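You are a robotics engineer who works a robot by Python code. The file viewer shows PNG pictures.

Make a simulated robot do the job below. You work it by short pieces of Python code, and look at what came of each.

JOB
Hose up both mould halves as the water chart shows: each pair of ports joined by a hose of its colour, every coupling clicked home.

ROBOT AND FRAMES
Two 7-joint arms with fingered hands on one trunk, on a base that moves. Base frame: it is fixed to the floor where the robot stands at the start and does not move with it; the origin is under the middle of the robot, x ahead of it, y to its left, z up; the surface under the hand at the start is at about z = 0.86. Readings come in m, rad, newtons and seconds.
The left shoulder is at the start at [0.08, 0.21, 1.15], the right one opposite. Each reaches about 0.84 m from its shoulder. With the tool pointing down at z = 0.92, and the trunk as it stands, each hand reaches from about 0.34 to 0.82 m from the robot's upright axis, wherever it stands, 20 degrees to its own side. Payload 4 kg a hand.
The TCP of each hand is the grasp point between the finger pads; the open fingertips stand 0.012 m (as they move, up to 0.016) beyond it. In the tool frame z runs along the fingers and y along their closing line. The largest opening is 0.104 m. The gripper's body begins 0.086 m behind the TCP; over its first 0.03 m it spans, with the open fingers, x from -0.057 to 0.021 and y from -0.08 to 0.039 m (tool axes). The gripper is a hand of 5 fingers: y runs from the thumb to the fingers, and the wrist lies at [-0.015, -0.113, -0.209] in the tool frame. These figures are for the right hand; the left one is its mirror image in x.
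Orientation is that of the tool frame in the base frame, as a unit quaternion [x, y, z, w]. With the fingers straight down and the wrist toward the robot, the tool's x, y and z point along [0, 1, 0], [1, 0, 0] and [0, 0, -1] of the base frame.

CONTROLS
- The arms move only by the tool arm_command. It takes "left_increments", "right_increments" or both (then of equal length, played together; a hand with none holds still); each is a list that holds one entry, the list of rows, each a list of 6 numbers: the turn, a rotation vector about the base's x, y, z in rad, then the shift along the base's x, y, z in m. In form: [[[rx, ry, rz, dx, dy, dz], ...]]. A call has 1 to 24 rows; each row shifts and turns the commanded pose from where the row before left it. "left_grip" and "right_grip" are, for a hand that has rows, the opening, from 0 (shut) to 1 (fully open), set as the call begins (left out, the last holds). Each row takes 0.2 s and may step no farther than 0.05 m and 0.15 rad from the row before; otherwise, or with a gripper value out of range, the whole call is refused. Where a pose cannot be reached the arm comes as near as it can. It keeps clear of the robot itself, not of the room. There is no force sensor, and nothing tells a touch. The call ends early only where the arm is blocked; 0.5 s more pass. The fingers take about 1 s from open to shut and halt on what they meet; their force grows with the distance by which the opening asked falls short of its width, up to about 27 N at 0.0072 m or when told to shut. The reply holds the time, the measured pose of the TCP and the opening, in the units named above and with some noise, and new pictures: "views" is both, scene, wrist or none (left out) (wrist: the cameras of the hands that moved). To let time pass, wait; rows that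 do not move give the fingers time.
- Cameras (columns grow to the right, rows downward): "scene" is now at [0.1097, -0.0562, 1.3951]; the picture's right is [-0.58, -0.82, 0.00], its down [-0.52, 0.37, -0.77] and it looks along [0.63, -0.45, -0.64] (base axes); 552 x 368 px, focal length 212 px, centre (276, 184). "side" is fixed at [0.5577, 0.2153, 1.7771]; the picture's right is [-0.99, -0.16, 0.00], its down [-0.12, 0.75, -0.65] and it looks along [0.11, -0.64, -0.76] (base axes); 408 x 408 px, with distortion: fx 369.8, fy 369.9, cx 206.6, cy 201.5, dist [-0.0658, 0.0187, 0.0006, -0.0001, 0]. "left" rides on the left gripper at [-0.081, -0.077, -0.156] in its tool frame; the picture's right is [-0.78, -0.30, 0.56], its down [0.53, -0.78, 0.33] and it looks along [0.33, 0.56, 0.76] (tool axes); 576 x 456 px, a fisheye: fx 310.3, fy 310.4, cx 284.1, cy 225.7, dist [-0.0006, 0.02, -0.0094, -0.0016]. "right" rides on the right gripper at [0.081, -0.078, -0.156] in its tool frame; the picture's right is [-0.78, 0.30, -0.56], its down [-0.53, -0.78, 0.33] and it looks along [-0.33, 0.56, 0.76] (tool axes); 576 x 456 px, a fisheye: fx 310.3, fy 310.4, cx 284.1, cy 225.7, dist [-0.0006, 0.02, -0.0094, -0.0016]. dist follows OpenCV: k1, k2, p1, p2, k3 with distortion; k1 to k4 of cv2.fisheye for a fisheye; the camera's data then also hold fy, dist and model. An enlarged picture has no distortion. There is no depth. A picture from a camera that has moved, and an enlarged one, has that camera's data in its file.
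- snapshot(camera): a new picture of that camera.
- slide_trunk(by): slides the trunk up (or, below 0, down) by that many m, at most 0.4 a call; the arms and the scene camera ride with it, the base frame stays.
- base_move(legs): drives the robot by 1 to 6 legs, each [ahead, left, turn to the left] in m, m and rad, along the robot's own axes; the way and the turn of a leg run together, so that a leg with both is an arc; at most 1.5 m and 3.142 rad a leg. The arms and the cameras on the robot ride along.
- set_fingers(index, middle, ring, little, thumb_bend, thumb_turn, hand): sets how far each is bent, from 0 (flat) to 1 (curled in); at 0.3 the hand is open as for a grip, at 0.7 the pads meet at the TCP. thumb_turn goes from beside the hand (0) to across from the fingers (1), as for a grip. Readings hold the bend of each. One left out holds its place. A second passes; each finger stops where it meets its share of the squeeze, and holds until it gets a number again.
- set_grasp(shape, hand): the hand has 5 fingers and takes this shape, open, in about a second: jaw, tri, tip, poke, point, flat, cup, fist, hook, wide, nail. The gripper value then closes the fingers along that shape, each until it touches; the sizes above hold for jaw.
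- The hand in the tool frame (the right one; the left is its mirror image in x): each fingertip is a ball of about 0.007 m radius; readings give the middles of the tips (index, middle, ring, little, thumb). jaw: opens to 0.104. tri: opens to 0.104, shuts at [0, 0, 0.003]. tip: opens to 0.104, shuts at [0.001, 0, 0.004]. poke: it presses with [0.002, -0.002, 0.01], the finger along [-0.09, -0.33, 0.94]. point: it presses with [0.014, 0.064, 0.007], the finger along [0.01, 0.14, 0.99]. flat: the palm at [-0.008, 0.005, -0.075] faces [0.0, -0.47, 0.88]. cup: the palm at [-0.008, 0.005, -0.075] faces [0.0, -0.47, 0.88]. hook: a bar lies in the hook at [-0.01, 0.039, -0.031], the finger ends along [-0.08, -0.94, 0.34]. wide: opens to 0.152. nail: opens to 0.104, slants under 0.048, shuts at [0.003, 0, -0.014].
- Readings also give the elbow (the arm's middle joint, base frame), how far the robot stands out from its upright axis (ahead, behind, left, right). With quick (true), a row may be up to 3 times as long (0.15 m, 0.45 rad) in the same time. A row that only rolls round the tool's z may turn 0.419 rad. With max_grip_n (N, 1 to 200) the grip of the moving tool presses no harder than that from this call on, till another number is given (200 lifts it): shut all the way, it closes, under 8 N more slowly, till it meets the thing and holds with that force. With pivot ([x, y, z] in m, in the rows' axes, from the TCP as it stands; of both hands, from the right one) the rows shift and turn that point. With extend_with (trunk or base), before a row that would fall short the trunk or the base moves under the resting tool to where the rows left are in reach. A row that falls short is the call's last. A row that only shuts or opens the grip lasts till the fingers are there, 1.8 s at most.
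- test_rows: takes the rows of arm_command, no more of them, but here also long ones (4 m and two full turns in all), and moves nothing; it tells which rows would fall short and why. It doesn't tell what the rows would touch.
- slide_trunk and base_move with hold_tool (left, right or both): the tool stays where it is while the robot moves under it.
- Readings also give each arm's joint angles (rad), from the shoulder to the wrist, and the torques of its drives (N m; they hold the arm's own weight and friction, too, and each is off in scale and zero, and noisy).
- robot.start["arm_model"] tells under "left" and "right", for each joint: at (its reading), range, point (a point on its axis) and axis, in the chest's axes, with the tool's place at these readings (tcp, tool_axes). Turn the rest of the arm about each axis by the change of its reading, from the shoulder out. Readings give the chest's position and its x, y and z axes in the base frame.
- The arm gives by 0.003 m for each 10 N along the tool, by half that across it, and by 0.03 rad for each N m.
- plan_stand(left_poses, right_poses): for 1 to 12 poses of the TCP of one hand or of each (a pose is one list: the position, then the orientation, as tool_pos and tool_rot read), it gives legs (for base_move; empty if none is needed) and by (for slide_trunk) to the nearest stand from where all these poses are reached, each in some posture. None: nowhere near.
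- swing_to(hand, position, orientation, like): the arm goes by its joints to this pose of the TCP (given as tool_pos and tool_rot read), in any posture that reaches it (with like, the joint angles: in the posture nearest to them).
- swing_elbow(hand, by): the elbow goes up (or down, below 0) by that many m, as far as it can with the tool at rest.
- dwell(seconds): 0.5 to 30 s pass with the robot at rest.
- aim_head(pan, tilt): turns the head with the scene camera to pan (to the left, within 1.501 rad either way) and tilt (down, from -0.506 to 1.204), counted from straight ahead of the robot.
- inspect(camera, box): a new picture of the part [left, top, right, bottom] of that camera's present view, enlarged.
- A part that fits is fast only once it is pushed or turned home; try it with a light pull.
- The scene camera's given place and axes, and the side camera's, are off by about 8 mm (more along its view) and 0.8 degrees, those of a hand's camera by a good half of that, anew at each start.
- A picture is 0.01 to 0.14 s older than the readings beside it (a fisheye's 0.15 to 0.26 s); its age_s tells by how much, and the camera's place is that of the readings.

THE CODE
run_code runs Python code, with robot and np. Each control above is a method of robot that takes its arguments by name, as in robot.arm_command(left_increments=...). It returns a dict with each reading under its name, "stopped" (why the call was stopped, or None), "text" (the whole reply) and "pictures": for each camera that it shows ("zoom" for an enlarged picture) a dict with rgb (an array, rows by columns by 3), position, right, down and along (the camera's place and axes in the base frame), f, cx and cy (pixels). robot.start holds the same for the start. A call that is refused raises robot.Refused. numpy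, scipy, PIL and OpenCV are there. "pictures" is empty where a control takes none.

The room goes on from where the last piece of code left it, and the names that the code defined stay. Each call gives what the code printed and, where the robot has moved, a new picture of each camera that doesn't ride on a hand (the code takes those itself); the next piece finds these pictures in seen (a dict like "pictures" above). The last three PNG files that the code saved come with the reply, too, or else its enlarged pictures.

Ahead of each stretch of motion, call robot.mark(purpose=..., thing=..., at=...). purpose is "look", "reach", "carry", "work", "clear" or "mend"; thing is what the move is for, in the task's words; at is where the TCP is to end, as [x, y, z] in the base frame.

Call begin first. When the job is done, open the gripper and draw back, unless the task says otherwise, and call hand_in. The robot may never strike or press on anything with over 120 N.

Request:
begin()

```text
The code runs in /workdir/runs/start0.
time_s: 0.0
left_tool_pos: [0.4887, -0.0664, 1.2331]
left_tool_rot: [0.707, 0.707, 0.0, -0.001]
left_grip_width: 0.1035
left_shape: jaw
left_bend: [0.3, 0.3, 0.3, 0.3, 0.3, 0.97]
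left_fingertips: [[-0.0062, 0.058, 0.0027], [0.0112, 0.0585, 0.0033], [0.0284, 0.0595, -0.0002], [0.0421, 0.0574, -0.0194], [0.0002, -0.0591, 0.0025]]
left_joint angles: [-0.138, 1.984, -1.002, 1.107, 1.026, -2.014, 1.033]
left_joint torques: [-0.63, 14.29, 1.81, -1.28, -0.56, 0.38, -0.07]
left_elbow: [0.3576, 0.1863, 1.2594]
right_tool_pos: [0.4002, -0.4257, 1.1401]
right_tool_rot: [0.707, 0.707, 0.0, -0.002]
right_grip_width: 0.1038
right_shape: jaw
right_bend: [0.3, 0.3, 0.3, 0.3, 0.3, 0.97]
right_fingertips: [[0.0059, 0.0581, 0.0036], [-0.0116, 0.0587, 0.0039], [-0.0283, 0.0591, 0.0012], [-0.0434, 0.0573, -0.019], [0.0002, -0.0592, 0.0025]]
right_joint angles: [1.288, 1.414, -0.496, 1.7, 1.304, -2.014, 0.136]
right_joint torques: [-0.1, 11.57, 3.19, 0.31, -0.17, 0.92, 0.04]
right_elbow: [0.1535, -0.4922, 1.0839]
trunk travel left (down, up): [-0.525, 0.315]
robot x, y, heading: [0.0017, -0.0004, -0.002]
stands out: [0.566, 0.27, 0.281, 0.558]
chest position: [0.0016, -0.003, 1.1503]
chest axes: [[1.0, 0.0, -0.0024], [0.0, 1.0, 0.0016], [0.0024, -0.0016, 1.0]]
head pan, tilt: [-0.616, 0.688]
at 0 s; pictures: scene, side
```

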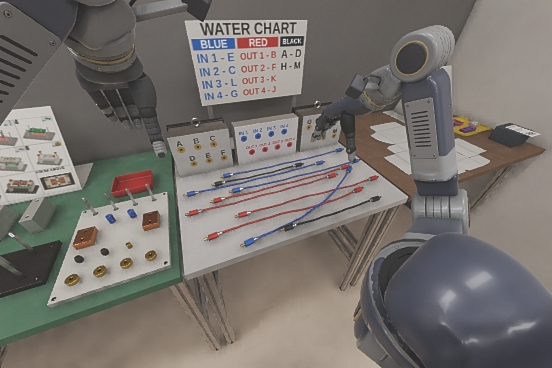

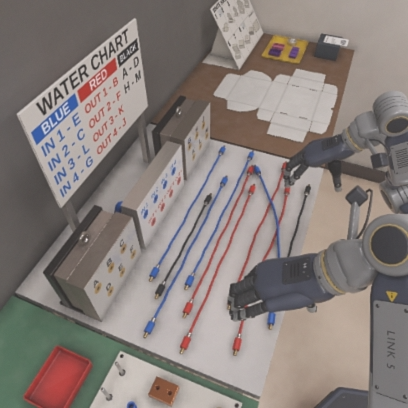

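```python
import numpy as np, cv2
from PIL import Image
print(robot.start.keys())
for k,v in robot.start['pictures'].items():
    print(k,{a:b for a,b in v.items() if a!='rgb'})
print(robot.start['arm_model'])
def save(p,name,scale=1):
    im=Image.fromarray(p['rgb'] if isinstance(p,dict) else p)
    if scale!=1: im=im.resize((int(im.width*scale),int(im.height*scale)),Image.LANCZOS)
    im.save(name)
r=robot.inspect(camera='scene',box=[150,10,370,180]); z1=r['pictures']['zoom']; print({a:b for a,b in z1.items() if a!='rgb'}, z1['rgb'].shape); save(z1,'a.png')
r=robot.inspect(camera='scene',box=[170,130,400,280]); z2=r['pictures']['zoom']; save(z2,'b.png')
r=robot.inspect(camera='side',box=[20,90,330,400]); z3=r['pictures']['zoom']; save(z3,'c.png'); print(z3['rgb'].shape)
```

```text
dict_keys(['stopped', 'text', 'time_s', 'left_tool_pos', 'left_tool_rot', 'left_grip_width', 'left_shape', 'left_bend', 'left_fingertips', 'left_joint angles', 'left_joint torques', 'left_elbow', 'right_tool_pos', 'right_tool_rot', 'right_grip_width', 'right_shape', 'right_bend', 'right_fingertips', 'right_joint angles', 'right_joint torques', 'right_elbow', 'trunk travel left (down, up)', 'robot x, y, heading', 'stands out', 'chest position', 'chest axes', 'head pan, tilt', 'pictures', 'arm_model'])
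scene {'position': array([ 0.1097, -0.0562,  1.3951]), 'right': array([-5.773e-01, -8.165e-01,  1.000e-04]), 'down': array([-0.5199,  0.3675, -0.7712]), 'along': array([ 0.6296, -0.4453, -0.6366]), 'f': 212.0, 'cx': 276.0, 'cy': 184.0, 'age_s': 0.023}
right {'position': array([ 0.3243, -0.3456,  1.2961]), 'right': array([ 0.2955, -0.777 ,  0.5559]), 'down': array([-0.7772, -0.5338, -0.3332]), 'along': array([ 0.5557, -0.3335, -0.7615]), 'f': 310.3, 'cx': 284.1, 'cy': 225.7, 'fy': 310.4, 'dist': array([-0.0006,  0.02  , -0.0094, -0.0016]), 'model': 'fisheye', 'age_s': 0.183}
left {'position': array([ 0.4126, -0.1467,  1.3897]), 'right': array([-0.2977, -0.775 , -0.5575]), 'down': array([-0.7767,  0.5362, -0.3308]), 'along': array([ 0.5553,  0.3345, -0.7615]), 'f': 310.3, 'cx': 284.1, 'cy': 225.7, 'fy': 310.4, 'dist': array([-0.0006,  0.02  , -0.0094, -0.0016]), 'model': 'fisheye', 'age_s': 0.23}
side {'position': array([0.5577, 0.2153, 1.7771]), 'right': array([-0.9868, -0.1621,  0.    ]), 'down': array([-0.1232,  0.75  , -0.6499]), 'along': array([ 0.1053, -0.6413, -0.76  ]), 'f': 369.8, 'cx': 206.6, 'cy': 201.5, 'fy': 369.9, 'dist': array([-0.0658,  0.0187,  0.0006, -0.0001,  0.    ]), 'model': 'radial', 'age_s': 0.066}
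{'left': {'at': [-0.1384, 1.98374, -1.0013, 1.10602, 1.02573, -2.01428, 1.03306], 'range': [[-1.8675, 1.8675], [-1.15192, 2.16421], [-2.56563, 2.56563], [0.03491, 2.56563], [-2.86234, 2.86234], [-2.00713, 2.00713], [-3.00197, 3.00197]], 'point': [[0.077, 0.2119, 0.07], [0.0772, 0.2118, 0.0], [0.1587, 0.2005, 0.0363], [0.3557, 0.1902, 0.1112], [0.347, 0.1109, 0.1682], [0.3694, -0.0472, 0.2952], [0.4117, -0.0472, 0.2395]], 'axis': [[-0.0024, 0.0016, 1.0], [-0.138, -0.9904, 0.0012], [-0.9062, 0.1258, -0.4037], [0.2622, -0.5819, -0.7698], [-0.1096, 0.7746, -0.6229], [-0.684, -0.5135, -0.5182], [-0.6044, 0.0011, 0.7967]], 'slides': [False, False, False, False, False, False, False], 'tcp': [0.4836, -0.0625, 0.0864], 'tool_axes': [[-0.0005, 1.0, -0.0018], [1.0, 0.0005, 0.0032], [0.0032, -0.0018, -1.0]]}, 'right': {'at': [1.28735, 1.41319, -0.49637, 1.69943, 1.30306, -2.01324, 0.13544], 'range': [[-1.8675, 1.8675], [-1.15192, 2.16421], [-2.56563, 2.56563], [0.03491, 2.56563], [-2.86234, 2.86234], [-2.00713, 2.00713], [-3.00197, 3.00197]], 'point': [[0.077, -0.2081, 0.0706], [0.0772, -0.2082, 0.0006], [0.1021, -0.2935, -0.0133], [0.1503, -0.4927, -0.0632], [0.1871, -0.4621, 0.0223], [0.2798, -0.4368, 0.2023], [0.3221, -0.4369, 0.1465]], 'axis': [[0.0024, -0.0016, -1.0], [-0.9601, -0.2796, -0.0019], [0.2765, -0.9484, -0.1548], [-0.8245, -0.3169, 0.4689], [0.4542, 0.1237, 0.8823], [0.1074, -0.9907, 0.0836], [0.6047, -0.0016, -0.7964]], 'slides': [False, False, False, False, False, False, False], 'tcp': [0.394, -0.4223, -0.0065], 'tool_axes': [[0.0001, 1.0, -0.002], [1.0, -0.0001, 0.0037], [0.0037, -0.002, -1.0]]}}
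{'position': array([ 0.1097, -0.0562,  1.3951]), 'right': array([-5.773e-01, -8.165e-01,  1.000e-04]), 'down': array([-0.5199,  0.3675, -0.7712]), 'along': array([ 0.6296, -0.4453, -0.6366]), 'f': 459.0, 'cx': 310.6, 'cy': 376.7, 'age_s': 0.023} (368, 552, 3)
(408, 408, 3)
at 0 s; pictures: a.png, b.png, c.png
```

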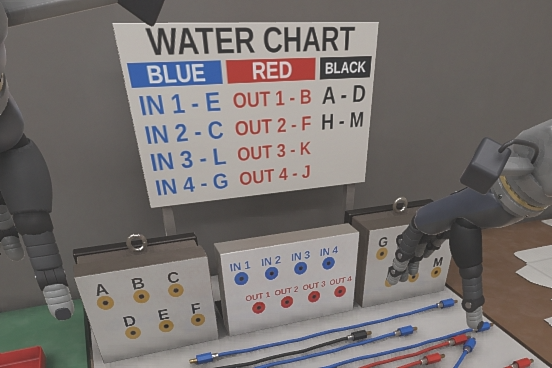

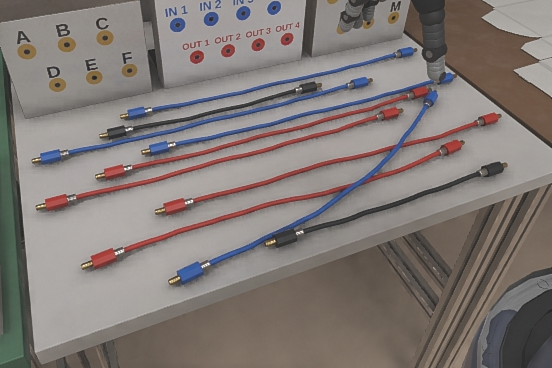

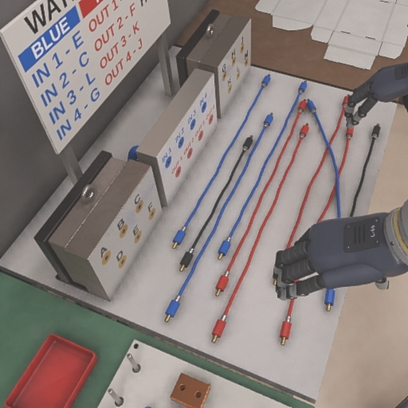

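```python
for cam in ['left','right']:
    r=robot.snapshot(camera=cam); save(r['pictures'][cam],cam+'.png',1.6)
r=robot.inspect(camera='scene',box=[165,115,255,175]); save(r['pictures']['zoom'],'a.png',1.6)
```

```text
at 0 s; pictures: left.png, right.png, a.png
```

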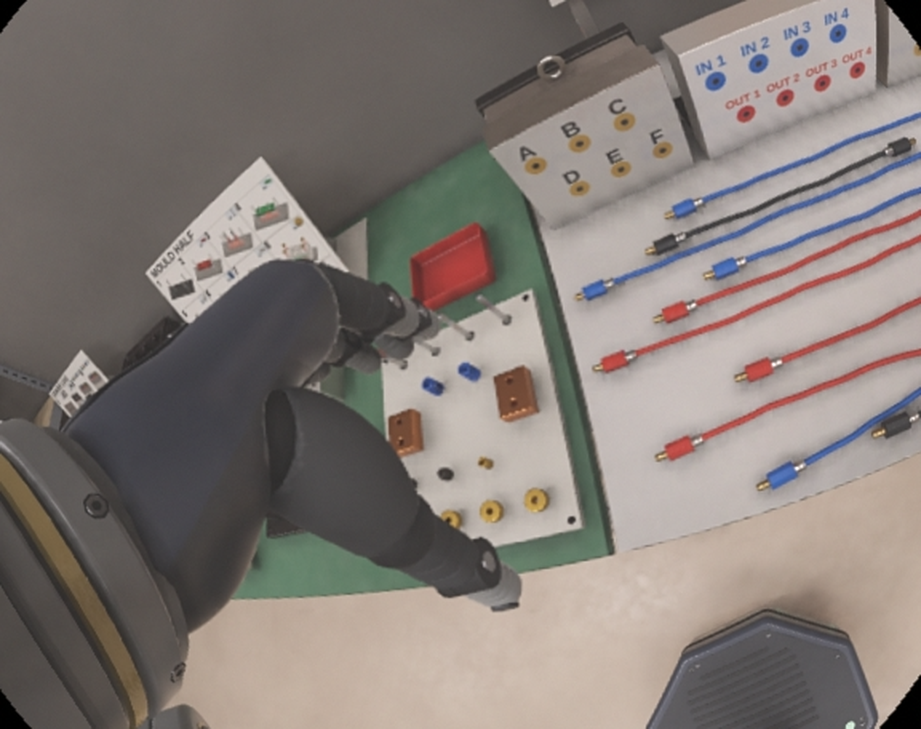

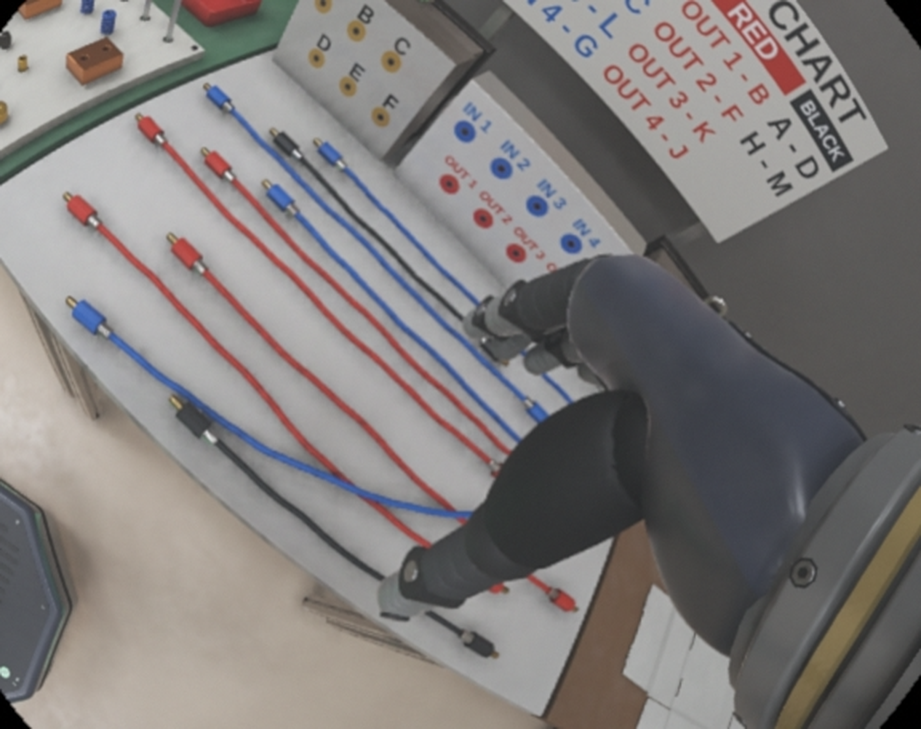

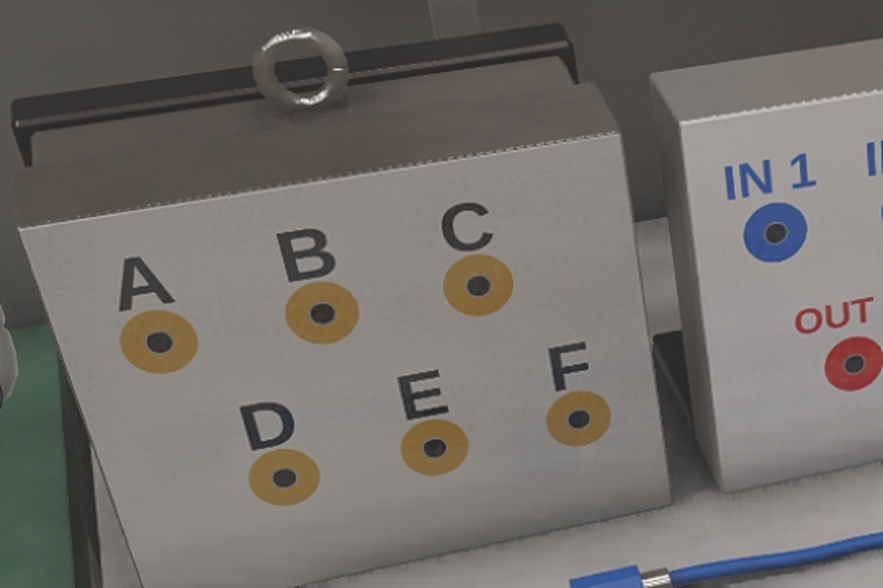

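```python
def zoom(cam,box,name=None,scale=1.5):
    r=robot.inspect(camera=cam,box=[int(b) for b in box]); p=r['pictures']['zoom']
    if name: save(p,name,scale)
    return p
p=zoom('left',[455,270,515,320],'a.png')
print({a:b for a,b in p.items() if a!='rgb'},p['rgb'].shape)
p=zoom('side',[140,95,220,195],'b.png',2)
p=zoom('right',[25,165,105,235],'c.png')
```

```text
{'position': array([ 0.4126, -0.1467,  1.3897]), 'right': array([-0.2977, -0.775 , -0.5575]), 'down': array([-0.7767,  0.5362, -0.3308]), 'along': array([ 0.5553,  0.3345, -0.7615]), 'f': 1721.3, 'cx': -1063.8, 'cy': -184.4, 'age_s': 0.23} (576, 576, 3)
at 0 s; pictures: a.png, b.png, c.png
```

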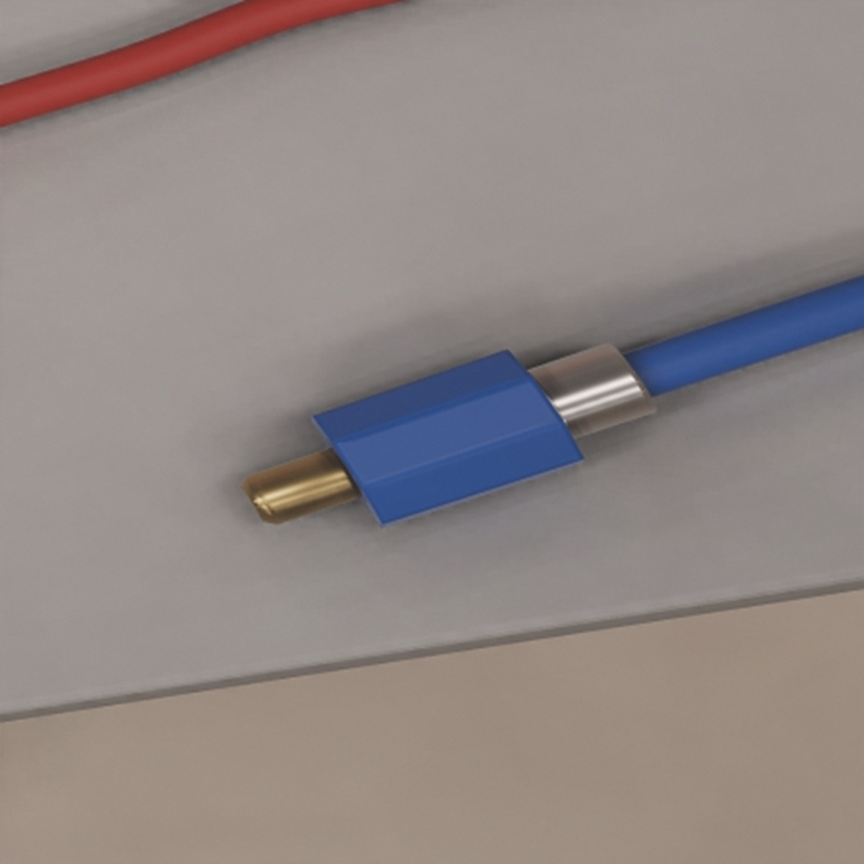

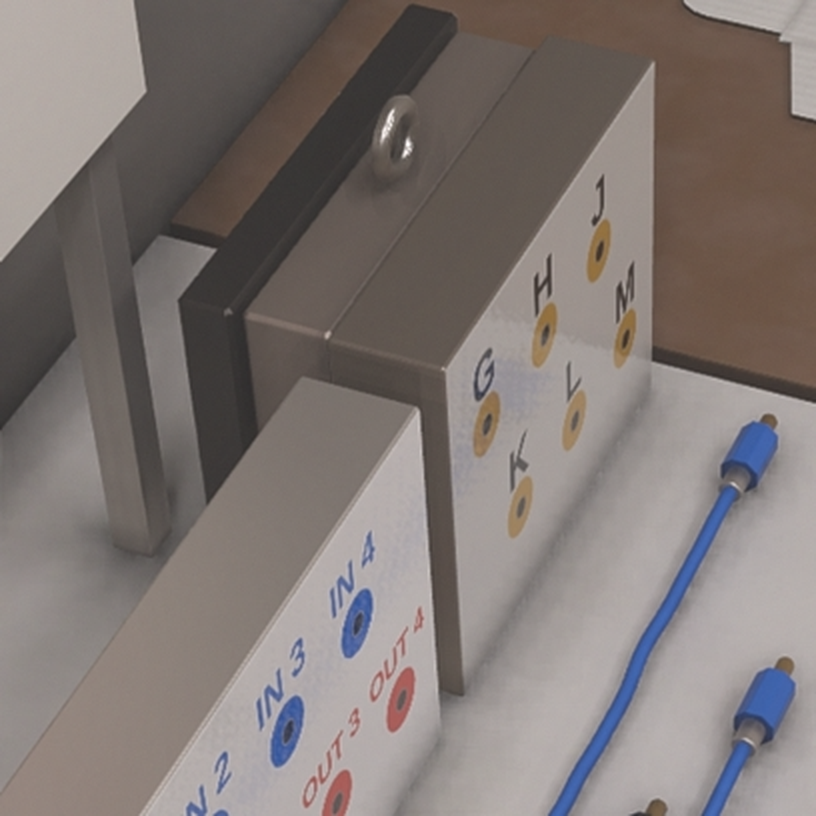

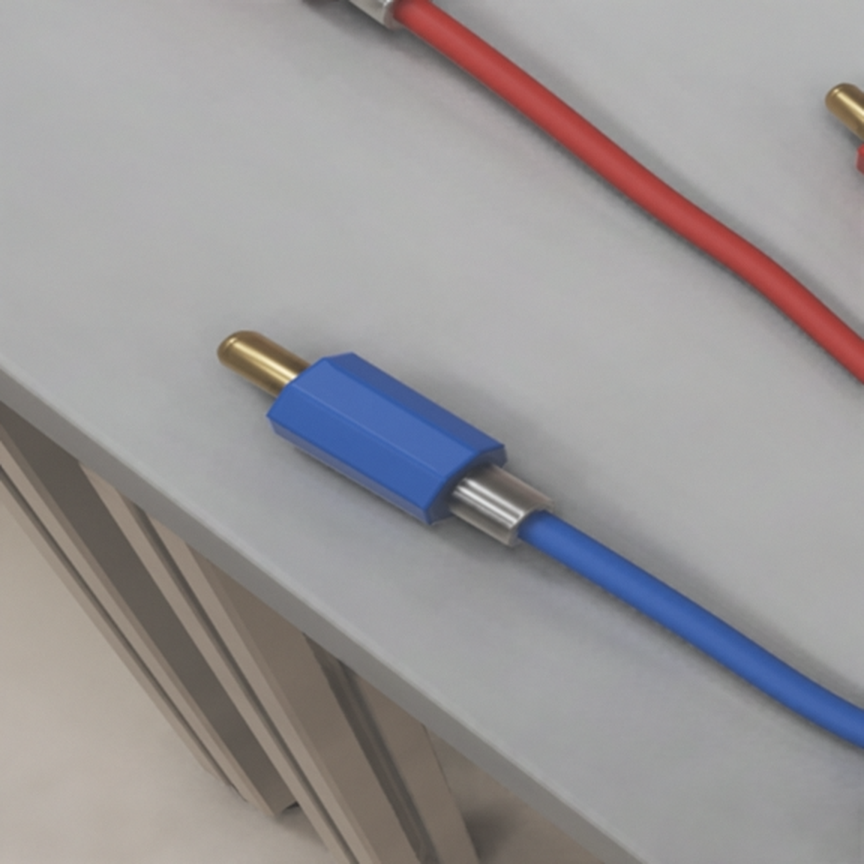

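```python
from scipy.spatial.transform import Rotation as Rot
from scipy.optimize import least_squares
np.set_printoptions(precision=4,suppress=True,linewidth=160)
def Rc(p):
    M=np.array([p['right'],p['down'],p['along']],float).T
    U,_,Vt=np.linalg.svd(M); return U@Vt
def proj(p,X):
    X=np.atleast_2d(np.array(X,float)); c=(X-p['position'])@Rc(p)
    m=p.get('model'); fy=p.get('fy',p['f'])
    if m=='fisheye':
        r=np.hypot(c[:,0],c[:,1]); th=np.arctan2(r,c[:,2]); k=p['dist']
        td=th*(1+k[0]*th**2+k[1]*th**4+k[2]*th**6+k[3]*th**8)
        x=c[:,0]/np.maximum(r,1e-9)*td; y=c[:,1]/np.maximum(r,1e-9)*td
    else:
        x=c[:,0]/c[:,2]; y=c[:,1]/c[:,2]
        if m=='radial':
            k1,k2,p1,p2,k3=p['dist']; r2=x*x+y*y; g=1+k1*r2+k2*r2**2+k3*r2**3
            x,y=x*g+2*p1*x*y+p2*(r2+2*x*x), y*g+p1*(r2+2*y*y)+2*p2*x*y
    return np.c_[p['f']*x+p['cx'],fy*y+p['cy']]
def raycam(p,uv):
    m=p.get('model'); fy=p.get('fy',p['f'])
    x=(uv[0]-p['cx'])/p['f']; y=(uv[1]-p['cy'])/fy
    if m=='fisheye':
        td=np.hypot(x,y); th=td; k=p['dist']
        for i in range(20): th=td/(1+k[0]*th**2+k[1]*th**4+k[2]*th**6+k[3]*th**8)
        d=np.array([x/max(td,1e-9)*np.sin(th),y/max(td,1e-9)*np.sin(th),np.cos(th)])
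    elif m=='radial':
        q=cv2.undistortPoints(np.array([[[x,y]]]),np.eye(3),np.array(p['dist']))[0,0]; d=np.array([q[0],q[1],1])
    else: d=np.array([x,y,1.])
    return d/np.linalg.norm(d)
def ray(p,uv): return np.array(p['position']),Rc(p)@raycam(p,uv)
def tri(rays):
    A=np.zeros((3,3));b=np.zeros(3)
    for o,d in rays:
        M=np.eye(3)-np.outer(d,d);A+=M;b+=M@o
    X=np.linalg.solve(A,b)
    return X,np.array([np.linalg.norm(np.cross(X-o,d)) for o,d in rays])
def onz(p,uv,z):
    o,d=ray(p,uv); return o+d*(z-o[2])/d[2]
S=robot.start['pictures']
L={'A':(535,165),'B':(579,143),'C':(624,121),'D':(580,188),'E':(620,168),'F':(661,149),'I1':(715,80),'I2':(758,63),'I3':(799,47),'I4':(838,33),'O1':(745,114),'O2':(785,97),'O3':(822,83),'O4':(857,69)}
Z1={'A':(105,302),'B':(141,296),'C':(176,290),'D':(132,332),'E':(166,325),'F':(198,319),'I1':(241,278),'I2':(271,273),'I3':(300,268),'I4':(328,263),'O1':(258,307),'O2':(286,301),'O3':(313,296),'O4':(340,291),'G':(382,253),'M':(436,272)}
Z3={'A':(106,256),'B':(123,229),'C':(138,203),'D':(122,259),'E':(138,234),'F':(153,209),'I1':(168,161),'I2':(181,139),'I3':(192,121),'I4':(204,103),'O1':(178,172),'O2':(190,152),'O3':(202,134),'O4':(212,117)}
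for k in L:
    X,e=tri([ray(S['left'],np.array(L[k])/1.6),ray(z1,Z1[k]),ray(z3,Z3[k])]); print(k,X,e)
for nm,uv in {'fl':(30,352),'bl':(22,118),'fr':(551,180)}.items(): print(nm,onz(z2,uv,0.86))
```

```text
A [ 0.8819 -0.1596  0.9841] [0.0011 0.0088 0.0097]
B [ 0.8695 -0.219   0.9827] [0.0009 0.0081 0.0086]
C [ 0.8592 -0.2804  0.9804] [0.0011 0.0072 0.0066]
D [ 0.8756 -0.1893  0.9139] [0.0025 0.0075 0.0083]
E [ 0.8609 -0.2481  0.9155] [0.0009 0.0078 0.0081]
F [ 0.8462 -0.3075  0.9169] [0.0013 0.0059 0.0046]
I1 [ 0.8285 -0.3979  0.9818] [0.002  0.0076 0.0093]
I2 [ 0.8153 -0.4583  0.9818] [0.0015 0.0051 0.0048]
I3 [ 0.8044 -0.5193  0.9792] [0.0022 0.0049 0.0051]
I4 [ 0.7891 -0.5783  0.9807] [0.0025 0.0035 0.0034]
O1 [ 0.8204 -0.4242  0.9123] [0.0028 0.0085 0.0106]
O2 [ 0.806  -0.4835  0.9143] [0.0034 0.0067 0.0088]
O3 [ 0.7897 -0.5401  0.9163] [0.0026 0.0052 0.0068]
O4 [ 0.778  -0.6019  0.9142] [0.0022 0.0046 0.0061]
fl [ 0.4753 -0.0161  0.86  ]
bl [ 0.9033 -0.1292  0.86  ]
fr [ 0.2957 -0.7282  0.86  ]
at 0 s; pictures: none, as the robot has not moved
```

```python
import time
n0=np.array([0.979,-0.204,0]); v0=np.array([0.204,0.979,0])
A0=np.array([0.882,-0.160,0])
pv={'A':0,'B':.06,'C':.12,'D':.03,'E':.09,'F':.15,'I1':.245,'I2':.305,'I3':.365,'I4':.425,'O1':.272,'O2':.332,'O3':.392,'O4':.452,'G':.545,'H':.605,'J':.665,'K':.575,'L':.635,'M':.695}
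UP=['A','B','C','I1','I2','I3','I4','G','H','J']
P0={k:A0-v0*s+np.array([0,0,0.982 if k in UP else 0.915]) for k,s in pv.items()}
def zoomat(cam,X,half,base=None,name=None,scale=1.5):
    b=base if base is not None else S[cam]
    uv=proj(b,X)[0]; H,W=b['rgb'].shape[:2]
    hx=half; hy=half*(H/W if cam=='scene' else 1)
    box=[max(0,uv[0]-hx),max(0,uv[1]-hy),min(W,uv[0]+hx),min(H,uv[1]+hy)]
    return zoom(cam,np.round(box),name,scale)
ZS=[]
groups={'L':['A','B','C','D','E','F'],'M':['I1','I2','I3','I4','O1','O2','O3','O4'],'R':['G','H','J','K','L','M']}
tiles=[]
for cam,half in [('scene',46),('side',38),('left',62),('right',62)]:
    row=[]
    for g,ks in groups.items():
        X=np.mean([P0[k] for k in ks],0)
        uv=proj(S[cam],X)[0]; H,W=S[cam]['rgb'].shape[:2]
        if not(0<uv[0]<W and 0<uv[1]<H): row.append(np.zeros((300,300,3),np.uint8)); continue
        p=zoomat(cam,X,half); p['cam']=cam; p['g']=g; ZS.append(p)
        im=p['rgb'].copy()
        for k in ks:
            q=proj(p,P0[k])[0]; cv2.circle(im,(int(q[0]),int(q[1])),3,(0,255,0),-1)
        row.append(cv2.resize(im,(300,300),interpolation=cv2.INTER_AREA))
    tiles.append(np.hstack(row))
save(np.vstack(tiles),'a.png')
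```

```text
at 0 s; pictures: a.png
```

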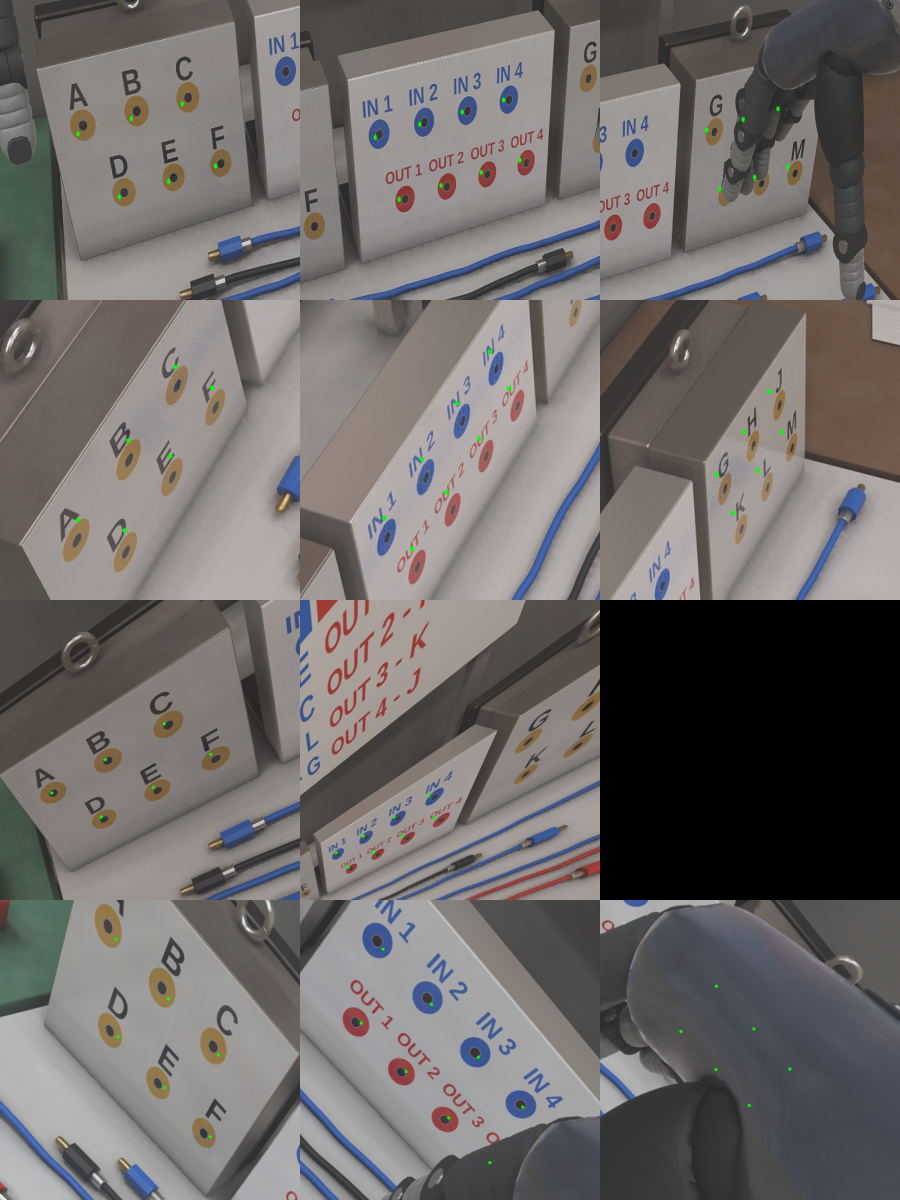

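```python
from scipy import ndimage as ndi
def chroma(rgb,col):
    f=cv2.GaussianBlur(rgb.astype(np.float32),(0,0),0.8); r,g,b=f[...,0],f[...,1],f[...,2]; s=(r+g+b)/3+10
    if col=='gold': return np.minimum((r-b),(g-b)*1.6)/s
    if col=='blue': return (b-r)/s
    if col=='red': return (r-np.maximum(g,b))/s
def pcol(k): return 'blue' if k[0]=='I' else 'red' if k[0]=='O' else 'gold'
def ring(p,k,uv,rad,show=None):
    c=chroma(p['rgb'],pcol(k)); H,W=c.shape
    x0,y0,x1,y1=[int(t) for t in (max(0,uv[0]-2.6*rad),max(0,uv[1]-2.6*rad),min(W,uv[0]+2.6*rad),min(H,uv[1]+2.6*rad))]
    if x1-x0<8 or y1-y0<8: return None
    sub=cv2.resize(c[y0:y1,x0:x1],None,fx=4,fy=4,interpolation=cv2.INTER_CUBIC)
    hi=np.percentile(sub,97); lo=np.median(sub); m=(sub>(hi+lo)/2).astype(np.uint8)
    cs,_=cv2.findContours(m,cv2.RETR_EXTERNAL,cv2.CHAIN_APPROX_NONE); best=None
    for ct in cs:
        if len(ct)<40: continue
        e=cv2.fitEllipse(ct); (cx,cy),(a,b),an=e
        if not(0.6*rad<max(a,b)/8<1.6*rad): continue
        q=(ct[:,0]-[cx,cy])@np.array([[np.cos(np.radians(an)),-np.sin(np.radians(an))],[np.sin(np.radians(an)),np.cos(np.radians(an))]])
        err=np.std(np.hypot(q[:,0]/(a/2),q[:,1]/(b/2)))
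        cc=np.array([x0+(cx+.5)/4,y0+(cy+.5)/4])   # pixel-edge coords
        d=np.linalg.norm(cc-uv)
        if err<0.05 and (best is None or d<best[0]): best=(d,cc,err,a/8,b/8)
    return best
OBS=[]
for p in ZS:
    for k in P0:
        X=P0[k]+(np.array([0,0,-0.015]) if p['cam']=='side' else 0)
        uv=proj(p,X)[0]; H,W=p['rgb'].shape[:2]
        if not(10<uv[0]<W-10 and 10<uv[1]<H-10): continue
        rad=np.max([np.linalg.norm(proj(p,X+0.0135*(np.cos(a)*v0+np.sin(a)*np.array([0,0,1])))[0]-uv) for a in np.arange(0,3.2,.2)])
        b=ring(p,k,uv,rad)
        if b and b[0]<1.6*rad:
            OBS.append((p,k,b[1])); print(p['cam'],p['g'],k,np.round(b[1]-uv,1),round(b[2],3),round(max(b[3:])/rad*13.5,1))
```

```text
scene L A [  8.8 -10.9] 0.005 13.3
scene L B [ 9.5 -9.2] 0.005 13.3
scene L C [10.3 -7.6] 0.005 13.3
scene L D [ 8.7 -6. ] 0.005 13.2
scene L E [ 9.1 -4.5] 0.006 13.3
scene L F [ 9.7 -3.1] 0.006 13.2
scene L I1 [ 7.5 -3.9] 0.005 13.3
scene M F [ 9.5 -3.2] 0.006 13.1
scene M I1 [ 7.4 -3.9] 0.005 13.4
scene M I2 [ 8.3 -2.5] 0.005 13.3
scene M I3 [ 9.2 -1.3] 0.005 13.3
scene M I4 [10.1 -0.1] 0.006 13.2
scene M O1 [10.4 -0.4] 0.005 13.2
scene M O2 [10.9  1. ] 0.006 13.2
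scene M O3 [11.4  2.2] 0.006 13.2
scene M O4 [11.9  3.4] 0.006 13.1
scene M G [14.1  1.8] 0.006 13.3
scene R I4 [10.2 -0.1] 0.005 13.2
scene R O3 [11.6  2.1] 0.005 13.2
scene R O4 [12.1  3.4] 0.006 13.2
scene R G [14.2  1.8] 0.006 13.3
scene R M [13.4  7.6] 0.007 13.1
side L A [-9.5 11.9] 0.006 13.9
side L B [-6.1  9.4] 0.008 13.8
side L C [-3.2  7.5] 0.009 13.7
side L D [-5.6 15.1] 0.007 13.8
side L E [-2.9 13.1] 0.007 13.7
side L F [-0.4 11.3] 0.007 13.7
side M I1 [-0.4  8.1] 0.008 13.8
side M I2 [2.  6.7] 0.01 13.8
side M I3 [4.1 5.3] 0.01 13.6
side M I4 [6.1 4.1] 0.01 13.7
side M O1 [4.  8.6] 0.008 13.6
side M O2 [5.9 7.4] 0.008 13.7
side M O3 [7.5 6.5] 0.009 13.7
side M O4 [9.  5.6] 0.01 13.9
side M K [10.9  6. ] 0.033 13.0
side R I4 [6.1 3.9] 0.024 13.3
side R G [10.8 -0. ] 0.024 13.0
side R H [12.2 -0.9] 0.025 13.8
side R J [13.3 -0.7] 0.011 13.6
side R K [11.   5.4] 0.012 13.6
side R L [12.2  4.7] 0.013 13.3
side R M [13.5  3.4] 0.02 12.9
left L A [ 3. -0.] 0.005 13.4
left L B [5.1 0.8] 0.004 13.3
left L C [7.8 1.7] 0.004 13.4
left L D [6.1 4.4] 0.005 13.4
left L E [7.9 5.9] 0.004 13.3
left L F [10.4  7.3] 0.005 13.3
left M I1 [3.2 2.5] 0.008 13.2
left M I2 [5.  2.6] 0.007 13.2
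left M I3 [7.4 2.5] 0.008 13.3
left M I4 [10.7  1.9] 0.007 13.5
left M O1 [5.9 3.3] 0.01 13.3
left M O2 [7.7 3.6] 0.009 13.3
left M O3 [9.9 3.8] 0.009 13.4
left M O4 [12.8  3.7] 0.009 13.5
left M G [24.4 -2.6] 0.008 14.0
left M K [20.4  3.5] 0.009 13.6
left M L [26.3  2.7] 0.015 13.6
right L A [-14.8 -26. ] 0.003 13.8
right L B [-12.  -21.5] 0.003 13.8
right L C [ -9.4 -17.4] 0.004 13.7
right L D [-15.3 -12.4] 0.003 13.6
right L E [-13.4  -9.6] 0.004 13.6
right L F [-11.9  -7.3] 0.005 13.6
right M I1 [-10.6 -16.9] 0.003 13.7
right M I2 [ -8.  -12.9] 0.003 13.7
right M I3 [-5.6 -9. ] 0.003 13.7
right M I4 [-3.4 -5.5] 0.003 13.6
right M O1 [-9.9 -2.5] 0.004 13.5
right M O2 [-8.2  0.1] 0.004 13.5
right M O3 [-6.7  2.6] 0.004 13.5
at 0 s; pictures: none, as the robot has not moved
```

```python
# rough plug positions from the enlarged scene picture z2 (z=0.87) ; name: colour, pixel
PLz2={'b1L':(136,113),'b1R':(406,52),'k1L':(116,132),'k1R':(310,88),'b2L':(50,157),'b2R':(359,82),'b3L':(158,148),'b3R':(446,77),
'r1L':(113,173),'r1R':(420,93),'r2L':(56,203),'r2R':(392,114),'r3L':(174,207),'r3R':(489,120),'r4L':(102,259),'r4R':(453,147),'b4L':(189,273),'b4R':(430,98),'k2L':(285,239),'k2R':(492,169)}
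PL0={k:onz(z2,uv,0.868) for k,uv in PLz2.items()}
def hullc(p,k,uv,rad):
    col={'b':'blue','r':'red'}[k[0]]
    c=chroma(p['rgb'],col); th=0.55*np.percentile(c,99.7)
    m=(c>th).astype(np.uint8)
    m2=cv2.morphologyEx(m,cv2.MORPH_OPEN,cv2.getStructuringElement(cv2.MORPH_ELLIPSE,(int(rad*1.1)|1,)*2))
    lab,n=ndi.label(m2)
    if n==0: return None
    cs=np.array(ndi.center_of_mass(m2,lab,range(1,n+1)))[:,::-1]; i=np.argmin(np.linalg.norm(cs-uv,axis=1))
    core=cv2.dilate((lab==i+1).astype(np.uint8),cv2.getStructuringElement(cv2.MORPH_ELLIPSE,(int(rad*0.6)|1,)*2))
    pts=np.argwhere((m>0)&(core>0))[:,::-1].astype(np.int32); h=cv2.convexHull(pts); M=cv2.moments(h)
    return np.array([M['m10']/M['m00']+.5,M['m01']/M['m00']+.5]),h
POBS=[];tiles=[]
for k in ['b1L','b2L','b3L','r1L','r2L','r3L','r4L','b4L','b1R','b2R','r2R','r3R','r4R']:
    row=[]
    for cam,half in [('scene',24),('side',22),('left',32),('right',32)]:
        X=PL0[k]; uv=proj(S[cam],X)[0]; H,W=S[cam]['rgb'].shape[:2]
        if not(10<uv[0]<W-10 and 10<uv[1]<H-10): row.append(np.zeros((130,130,3),np.uint8)); continue
        p=zoomat(cam,X,half); p['cam']=cam
        uv=proj(p,X)[0]; rad=np.linalg.norm(proj(p,X+0.01*p['down'])[0]-uv)
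        res=hullc(p,k,uv,rad); im=p['rgb'].copy()
        if res is not None:
            cv2.polylines(im,[res[1]],True,(0,255,0),2); POBS.append((p,k,res[0]))
        cv2.putText(im,k,(10,50),0,1.6,(255,255,0),3)
        row.append(cv2.resize(im,(130,130),interpolation=cv2.INTER_AREA))
    tiles.append(np.vstack(row))
save(np.hstack(tiles),'a.png')
```

```text
at 0 s; pictures: a.png
```

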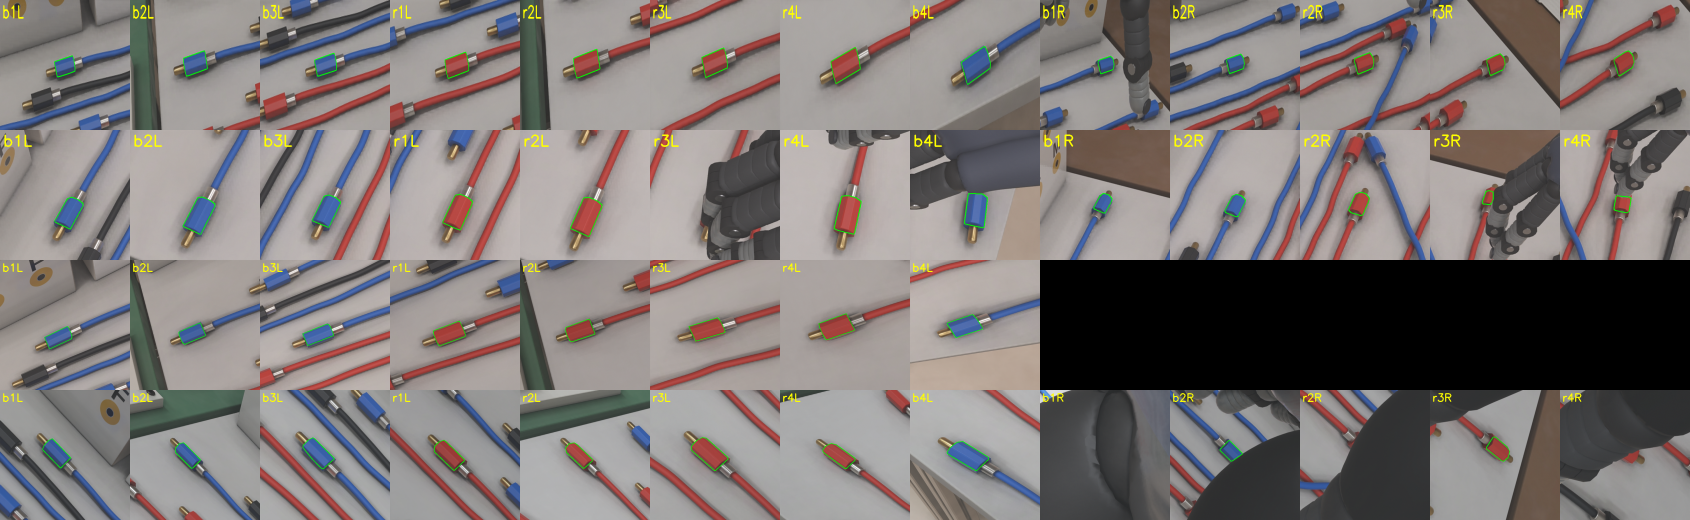

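```python
bad={('side','r3L'),('side','b4L'),('side','r3R'),('side','r4R'),('right','b2R')}
POBS2=[o for o in POBS if (o[0]['cam'],o[1]) not in bad]
cams=['scene','side','left','right']
def corr(p,c):
    q=dict(p); R=Rc(p); R2=R@Rot.from_rotvec(c[3:6]).as_matrix()
    q['position']=np.array(p['position'])+R@c[:3]; q['right'],q['down'],q['along']=R2.T; return q
pk=list(P0); plk=sorted({o[1] for o in POBS2})
def unpack(x):
    C={c:x[6*i:6*i+6] for i,c in enumerate(cams)}; o=24
    zl,zu,zp=x[o:o+3]; o+=3
    P={k:np.r_[x[o+2*i:o+2*i+2],zu if k in UP else zl] for i,k in enumerate(pk)}; o+=2*len(pk)
    Q={k:np.r_[x[o+2*i:o+2*i+2],zp] for i,k in enumerate(plk)}
    return C,P,Q
def res(x):
    C,P,Q=unpack(x); r=[]
    for p,k,uv in OBS: r+=list((proj(corr(p,C[p['cam']]),P[k])[0]-uv)/0.5)
    for p,k,uv in POBS2: r+=list((proj(corr(p,C[p['cam']]),Q[k])[0]-uv)/1.2)
    for c in cams:
        s=1 if c in('scene','side') else .55
        r+=list(C[c]/(s*np.array([.005,.005,.008,.008,.008,.008])))
    for g,ks in groups.items():
        Y=np.array([P[k][:2] for k in ks]); Y=Y-Y.mean(0); nn=np.linalg.svd(Y)[2][1]; nn*=np.sign(nn[0]); r+=list(Y@nn/0.0003)
    return np.array(r)
x0=np.r_[np.zeros(24),.915,.982,.868,np.concatenate([P0[k][:2] for k in pk]),np.concatenate([PL0[k][:2] for k in plk])]
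sol=least_squares(res,x0,loss='soft_l1',x_scale=0.001)
C,P,Q=unpack(sol.x); r=res(sol.x); print(np.sqrt(np.mean(r[:2*len(OBS)]**2)),np.sqrt(np.mean(r[2*len(OBS):2*len(OBS)+2*len(POBS2)]**2)))
for c in cams: print(c,C[c])
Y=np.array([P[k][:2] for k in pk]); Ym=Y.mean(0); nn=np.linalg.svd(Y-Ym)[2][1]; nn*=np.sign(nn[0]); print(nn,np.degrees(np.arctan2(nn[1],nn[0])),Ym)
vv=np.array([-nn[1],nn[0]])
for k in pk: print(k,P[k],round((P[k][:2]-Ym)@nn,4),round((P[k][:2]-Ym)@vv,4))
for k in plk: print(k,Q[k],round((Q[k][:2]-Ym)@nn,4),round((Q[k][:2]-Ym)@vv,4))
```

```text
0.4296993907645754 1.1748353380052703
scene [-0.0133 -0.0078 -0.0094 -0.0137  0.0091 -0.0123]
side [ 0.001  -0.0103 -0.002  -0.0012  0.0014  0.0032]
left [ 0.001   0.0002 -0.0014 -0.0048 -0.0079 -0.0076]
right [-0.0026  0.0005  0.0065 -0.0006  0.0017  0.0051]
[ 0.9754 -0.2206] -12.74478850964193 [ 0.803 -0.496]
A [ 0.8799 -0.1559  0.9844] -0.0 0.3487
B [ 0.8666 -0.215   0.9844] 0.0 0.2882
C [ 0.8533 -0.2739  0.9844] 0.0 0.2278
D [ 0.8733 -0.1853  0.914 ] -0.0 0.3186
E [ 0.86   -0.2442  0.914 ] 0.0 0.2582
F [ 0.8467 -0.3031  0.914 ] 0.0 0.1978
I1 [ 0.8262 -0.3935  0.9844] -0.0 0.1051
I2 [ 0.8129 -0.4523  0.9844] -0.0 0.0448
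I3 [ 0.7996 -0.511   0.9844] -0.0 -0.0154
I4 [ 0.7864 -0.5697  0.9844] -0.0 -0.0756
O1 [ 0.8196 -0.4227  0.914 ] 0.0 0.0752
O2 [ 0.8064 -0.4815  0.914 ] 0.0 0.0149
O3 [ 0.7931 -0.5402  0.914 ] 0.0 -0.0453
O4 [ 0.7797 -0.5988  0.914 ] -0.0001 -0.1054
G [ 0.7594 -0.6889  0.9844] -0.0 -0.1978
H [ 0.746  -0.7482  0.9844] 0.0 -0.2586
J [ 0.7329 -0.8062  0.9844] 0.0 -0.318
K [ 0.7528 -0.7178  0.914 ] -0.0001 -0.2274
L [ 0.7396 -0.7763  0.914 ] -0.0 -0.2874
M [ 0.7263 -0.8358  0.914 ] 0.0001 -0.3484
b1L [ 0.785  -0.2812  0.8701] -0.065 0.2056
b1R [ 0.6643 -0.8197  0.8701] -0.0639 -0.3463
b2L [ 0.7585 -0.125   0.8701] -0.1253 0.352
b2R [ 0.6378 -0.6645  0.8701] -0.124 -0.2007
b3L [ 0.6834 -0.2717  0.8701] -0.1662 0.1924
b4L [ 0.4558 -0.1983  0.8701] -0.4044 0.2138
r1L [ 0.6722 -0.1921  0.8701] -0.1947 0.2676
r2L [ 0.6613 -0.1015  0.8701] -0.2253 0.3535
r2R [ 0.5403 -0.6407  0.8701] -0.2243 -0.1991
r3L [ 0.5617 -0.2341  0.8701] -0.2932 0.2022
r3R [ 0.4353 -0.7702  0.8701] -0.2982 -0.3486
r4L [ 0.5355 -0.1186  0.8701] -0.3442 0.3091
r4R [ 0.4231 -0.6593  0.8701] -0.3345 -0.243
at 0 s; pictures: none, as the robot has not moved
```

```python
AM=robot.start['arm_model']
def rotm(ax,a):
    ax=np.array(ax)/np.linalg.norm(ax); K=np.array([[0,-ax[2],ax[1]],[ax[2],0,-ax[0]],[-ax[1],ax[0],0]]); return np.eye(3)+np.sin(a)*K+(1-np.cos(a))*K@K
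for h in AM:
    m=AM[h]; m['P']=np.array(m['point']); m['W']=np.array(m['axis']); m['W']/=np.linalg.norm(m['W'],axis=1)[:,None]; m['q0']=np.array(m['at']); m['lim']=np.array(m['range'])
    U,_,Vt=np.linalg.svd(np.array(m['tool_axes']).T); m['R0']=U@Vt
def fk(h,q,full=False):
    m=AM[h]; R=np.eye(3); t=np.zeros(3); ps=[];ws=[]
    for i in range(7):
        p=R@m['P'][i]+t; w=R@m['W'][i]; ps.append(p); ws.append(w)
        Ri=rotm(w,q[i]-m['q0'][i]); R=Ri@R; t=Ri@(t-p)+p
    T=R@np.array(m['tcp'])+t; RR=R@m['R0']
    return (T,RR,np.array(ps),np.array(ws)) if full else (T,RR)
def ik(h,T,R,q,it=60,center=0.0):
    lim=AM[h]['lim']; q=np.clip(np.array(q,float),lim[:,0]+1e-3,lim[:,1]-1e-3); mid=lim.mean(1); hw=(lim[:,1]-lim[:,0])/2
    for i in range(it):
        t,r,ps,ws=fk(h,q,True); e=np.r_[T-t,0.3*Rot.from_matrix(R@r.T).as_rotvec()]
        J=np.vstack([np.cross(ws,t-ps).T,0.3*ws.T])
        mg=np.minimum(q-lim[:,0],lim[:,1]-q); w=np.clip(mg/0.15,0.02,1)
        g=-np.sign(q-mid)*np.exp(-mg/0.25)
        Jw=J*w; Ji=w[:,None]*(Jw.T@np.linalg.inv(Jw@Jw.T+1e-5*np.eye(6)))
        dq=Ji@e+(center*(np.eye(7)-np.linalg.pinv(J)@J)@g if i<it-8 else 0)
        s=np.abs(dq).max()
        if s>0.3: dq*=0.3/s
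        q=np.clip(q+dq,lim[:,0],lim[:,1])
        if center==0 and np.linalg.norm(e)<2e-4: break
    t,r=fk(h,q); e=np.r_[T-t,0.3*Rot.from_matrix(R@r.T).as_rotvec()]
    return q,np.linalg.norm(e),np.minimum(q-lim[:,0],lim[:,1]-q).min()
for h in AM:
    t,r,ps,ws=fk(h,np.zeros(7),True); print(h,t); print(ps); print(ws)
    print(fk(h,robot.start[h+'_joint angles']))
r=robot.inspect(camera='scene',box=[300,20,470,190]); save(r['pictures']['zoom'],'a.png',2)
zoom('side',[215,215,408,345],'b.png',2.5)
zoom('side',[270,85,408,215],'c.png',2.2);
```

```text
left [ 0.0438  0.1955 -0.8354]
[[ 0.077   0.2119  0.07  ]
 [ 0.0772  0.2118 -0.    ]
 [ 0.0774  0.2117 -0.0899]
 [ 0.0579  0.2114 -0.3   ]
 [ 0.0781  0.2112 -0.396 ]
 [ 0.0785  0.2109 -0.6   ]
 [ 0.0786  0.2108 -0.6699]]
[[-0.0024  0.0016  1.    ]
 [-0.     -1.      0.0015]
 [-0.0024  0.0016  1.    ]
 [-0.     -1.      0.0015]
 [-0.0024  0.0015  1.    ]
 [ 0.0001 -1.      0.0015]
 [-0.0023  0.0015  1.    ]]
(array([ 0.4836, -0.0624,  0.0864]), array([[-0.0001,  1.    ,  0.004 ],
       [ 1.    ,  0.0001, -0.0011],
       [-0.0011,  0.004 , -1.    ]]))
right [ 0.0438 -0.1945 -0.8347]
[[ 0.077  -0.2081  0.0706]
 [ 0.0772 -0.2082  0.0006]
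 [ 0.0774 -0.2083 -0.0893]
 [ 0.0579 -0.2086 -0.2994]
 [ 0.0781 -0.2088 -0.3953]
 [ 0.0785 -0.2091 -0.5993]
 [ 0.0786 -0.2092 -0.6693]]
[[ 0.0024 -0.0016 -1.    ]
 [-0.0001 -1.      0.0016]
 [ 0.0024 -0.0016 -1.    ]
 [-0.     -1.      0.0016]
 [ 0.0024 -0.0016 -1.    ]
 [ 0.     -1.      0.0016]
 [ 0.0023 -0.0015 -1.    ]]
(array([ 0.3936, -0.4223, -0.0063]), array([[ 0.0002,  1.    ,  0.0036],
       [ 1.    , -0.0002, -0.0025],
       [-0.0025,  0.0036, -1.    ]]))
at 0 s; pictures: a.png, b.png, c.png
```

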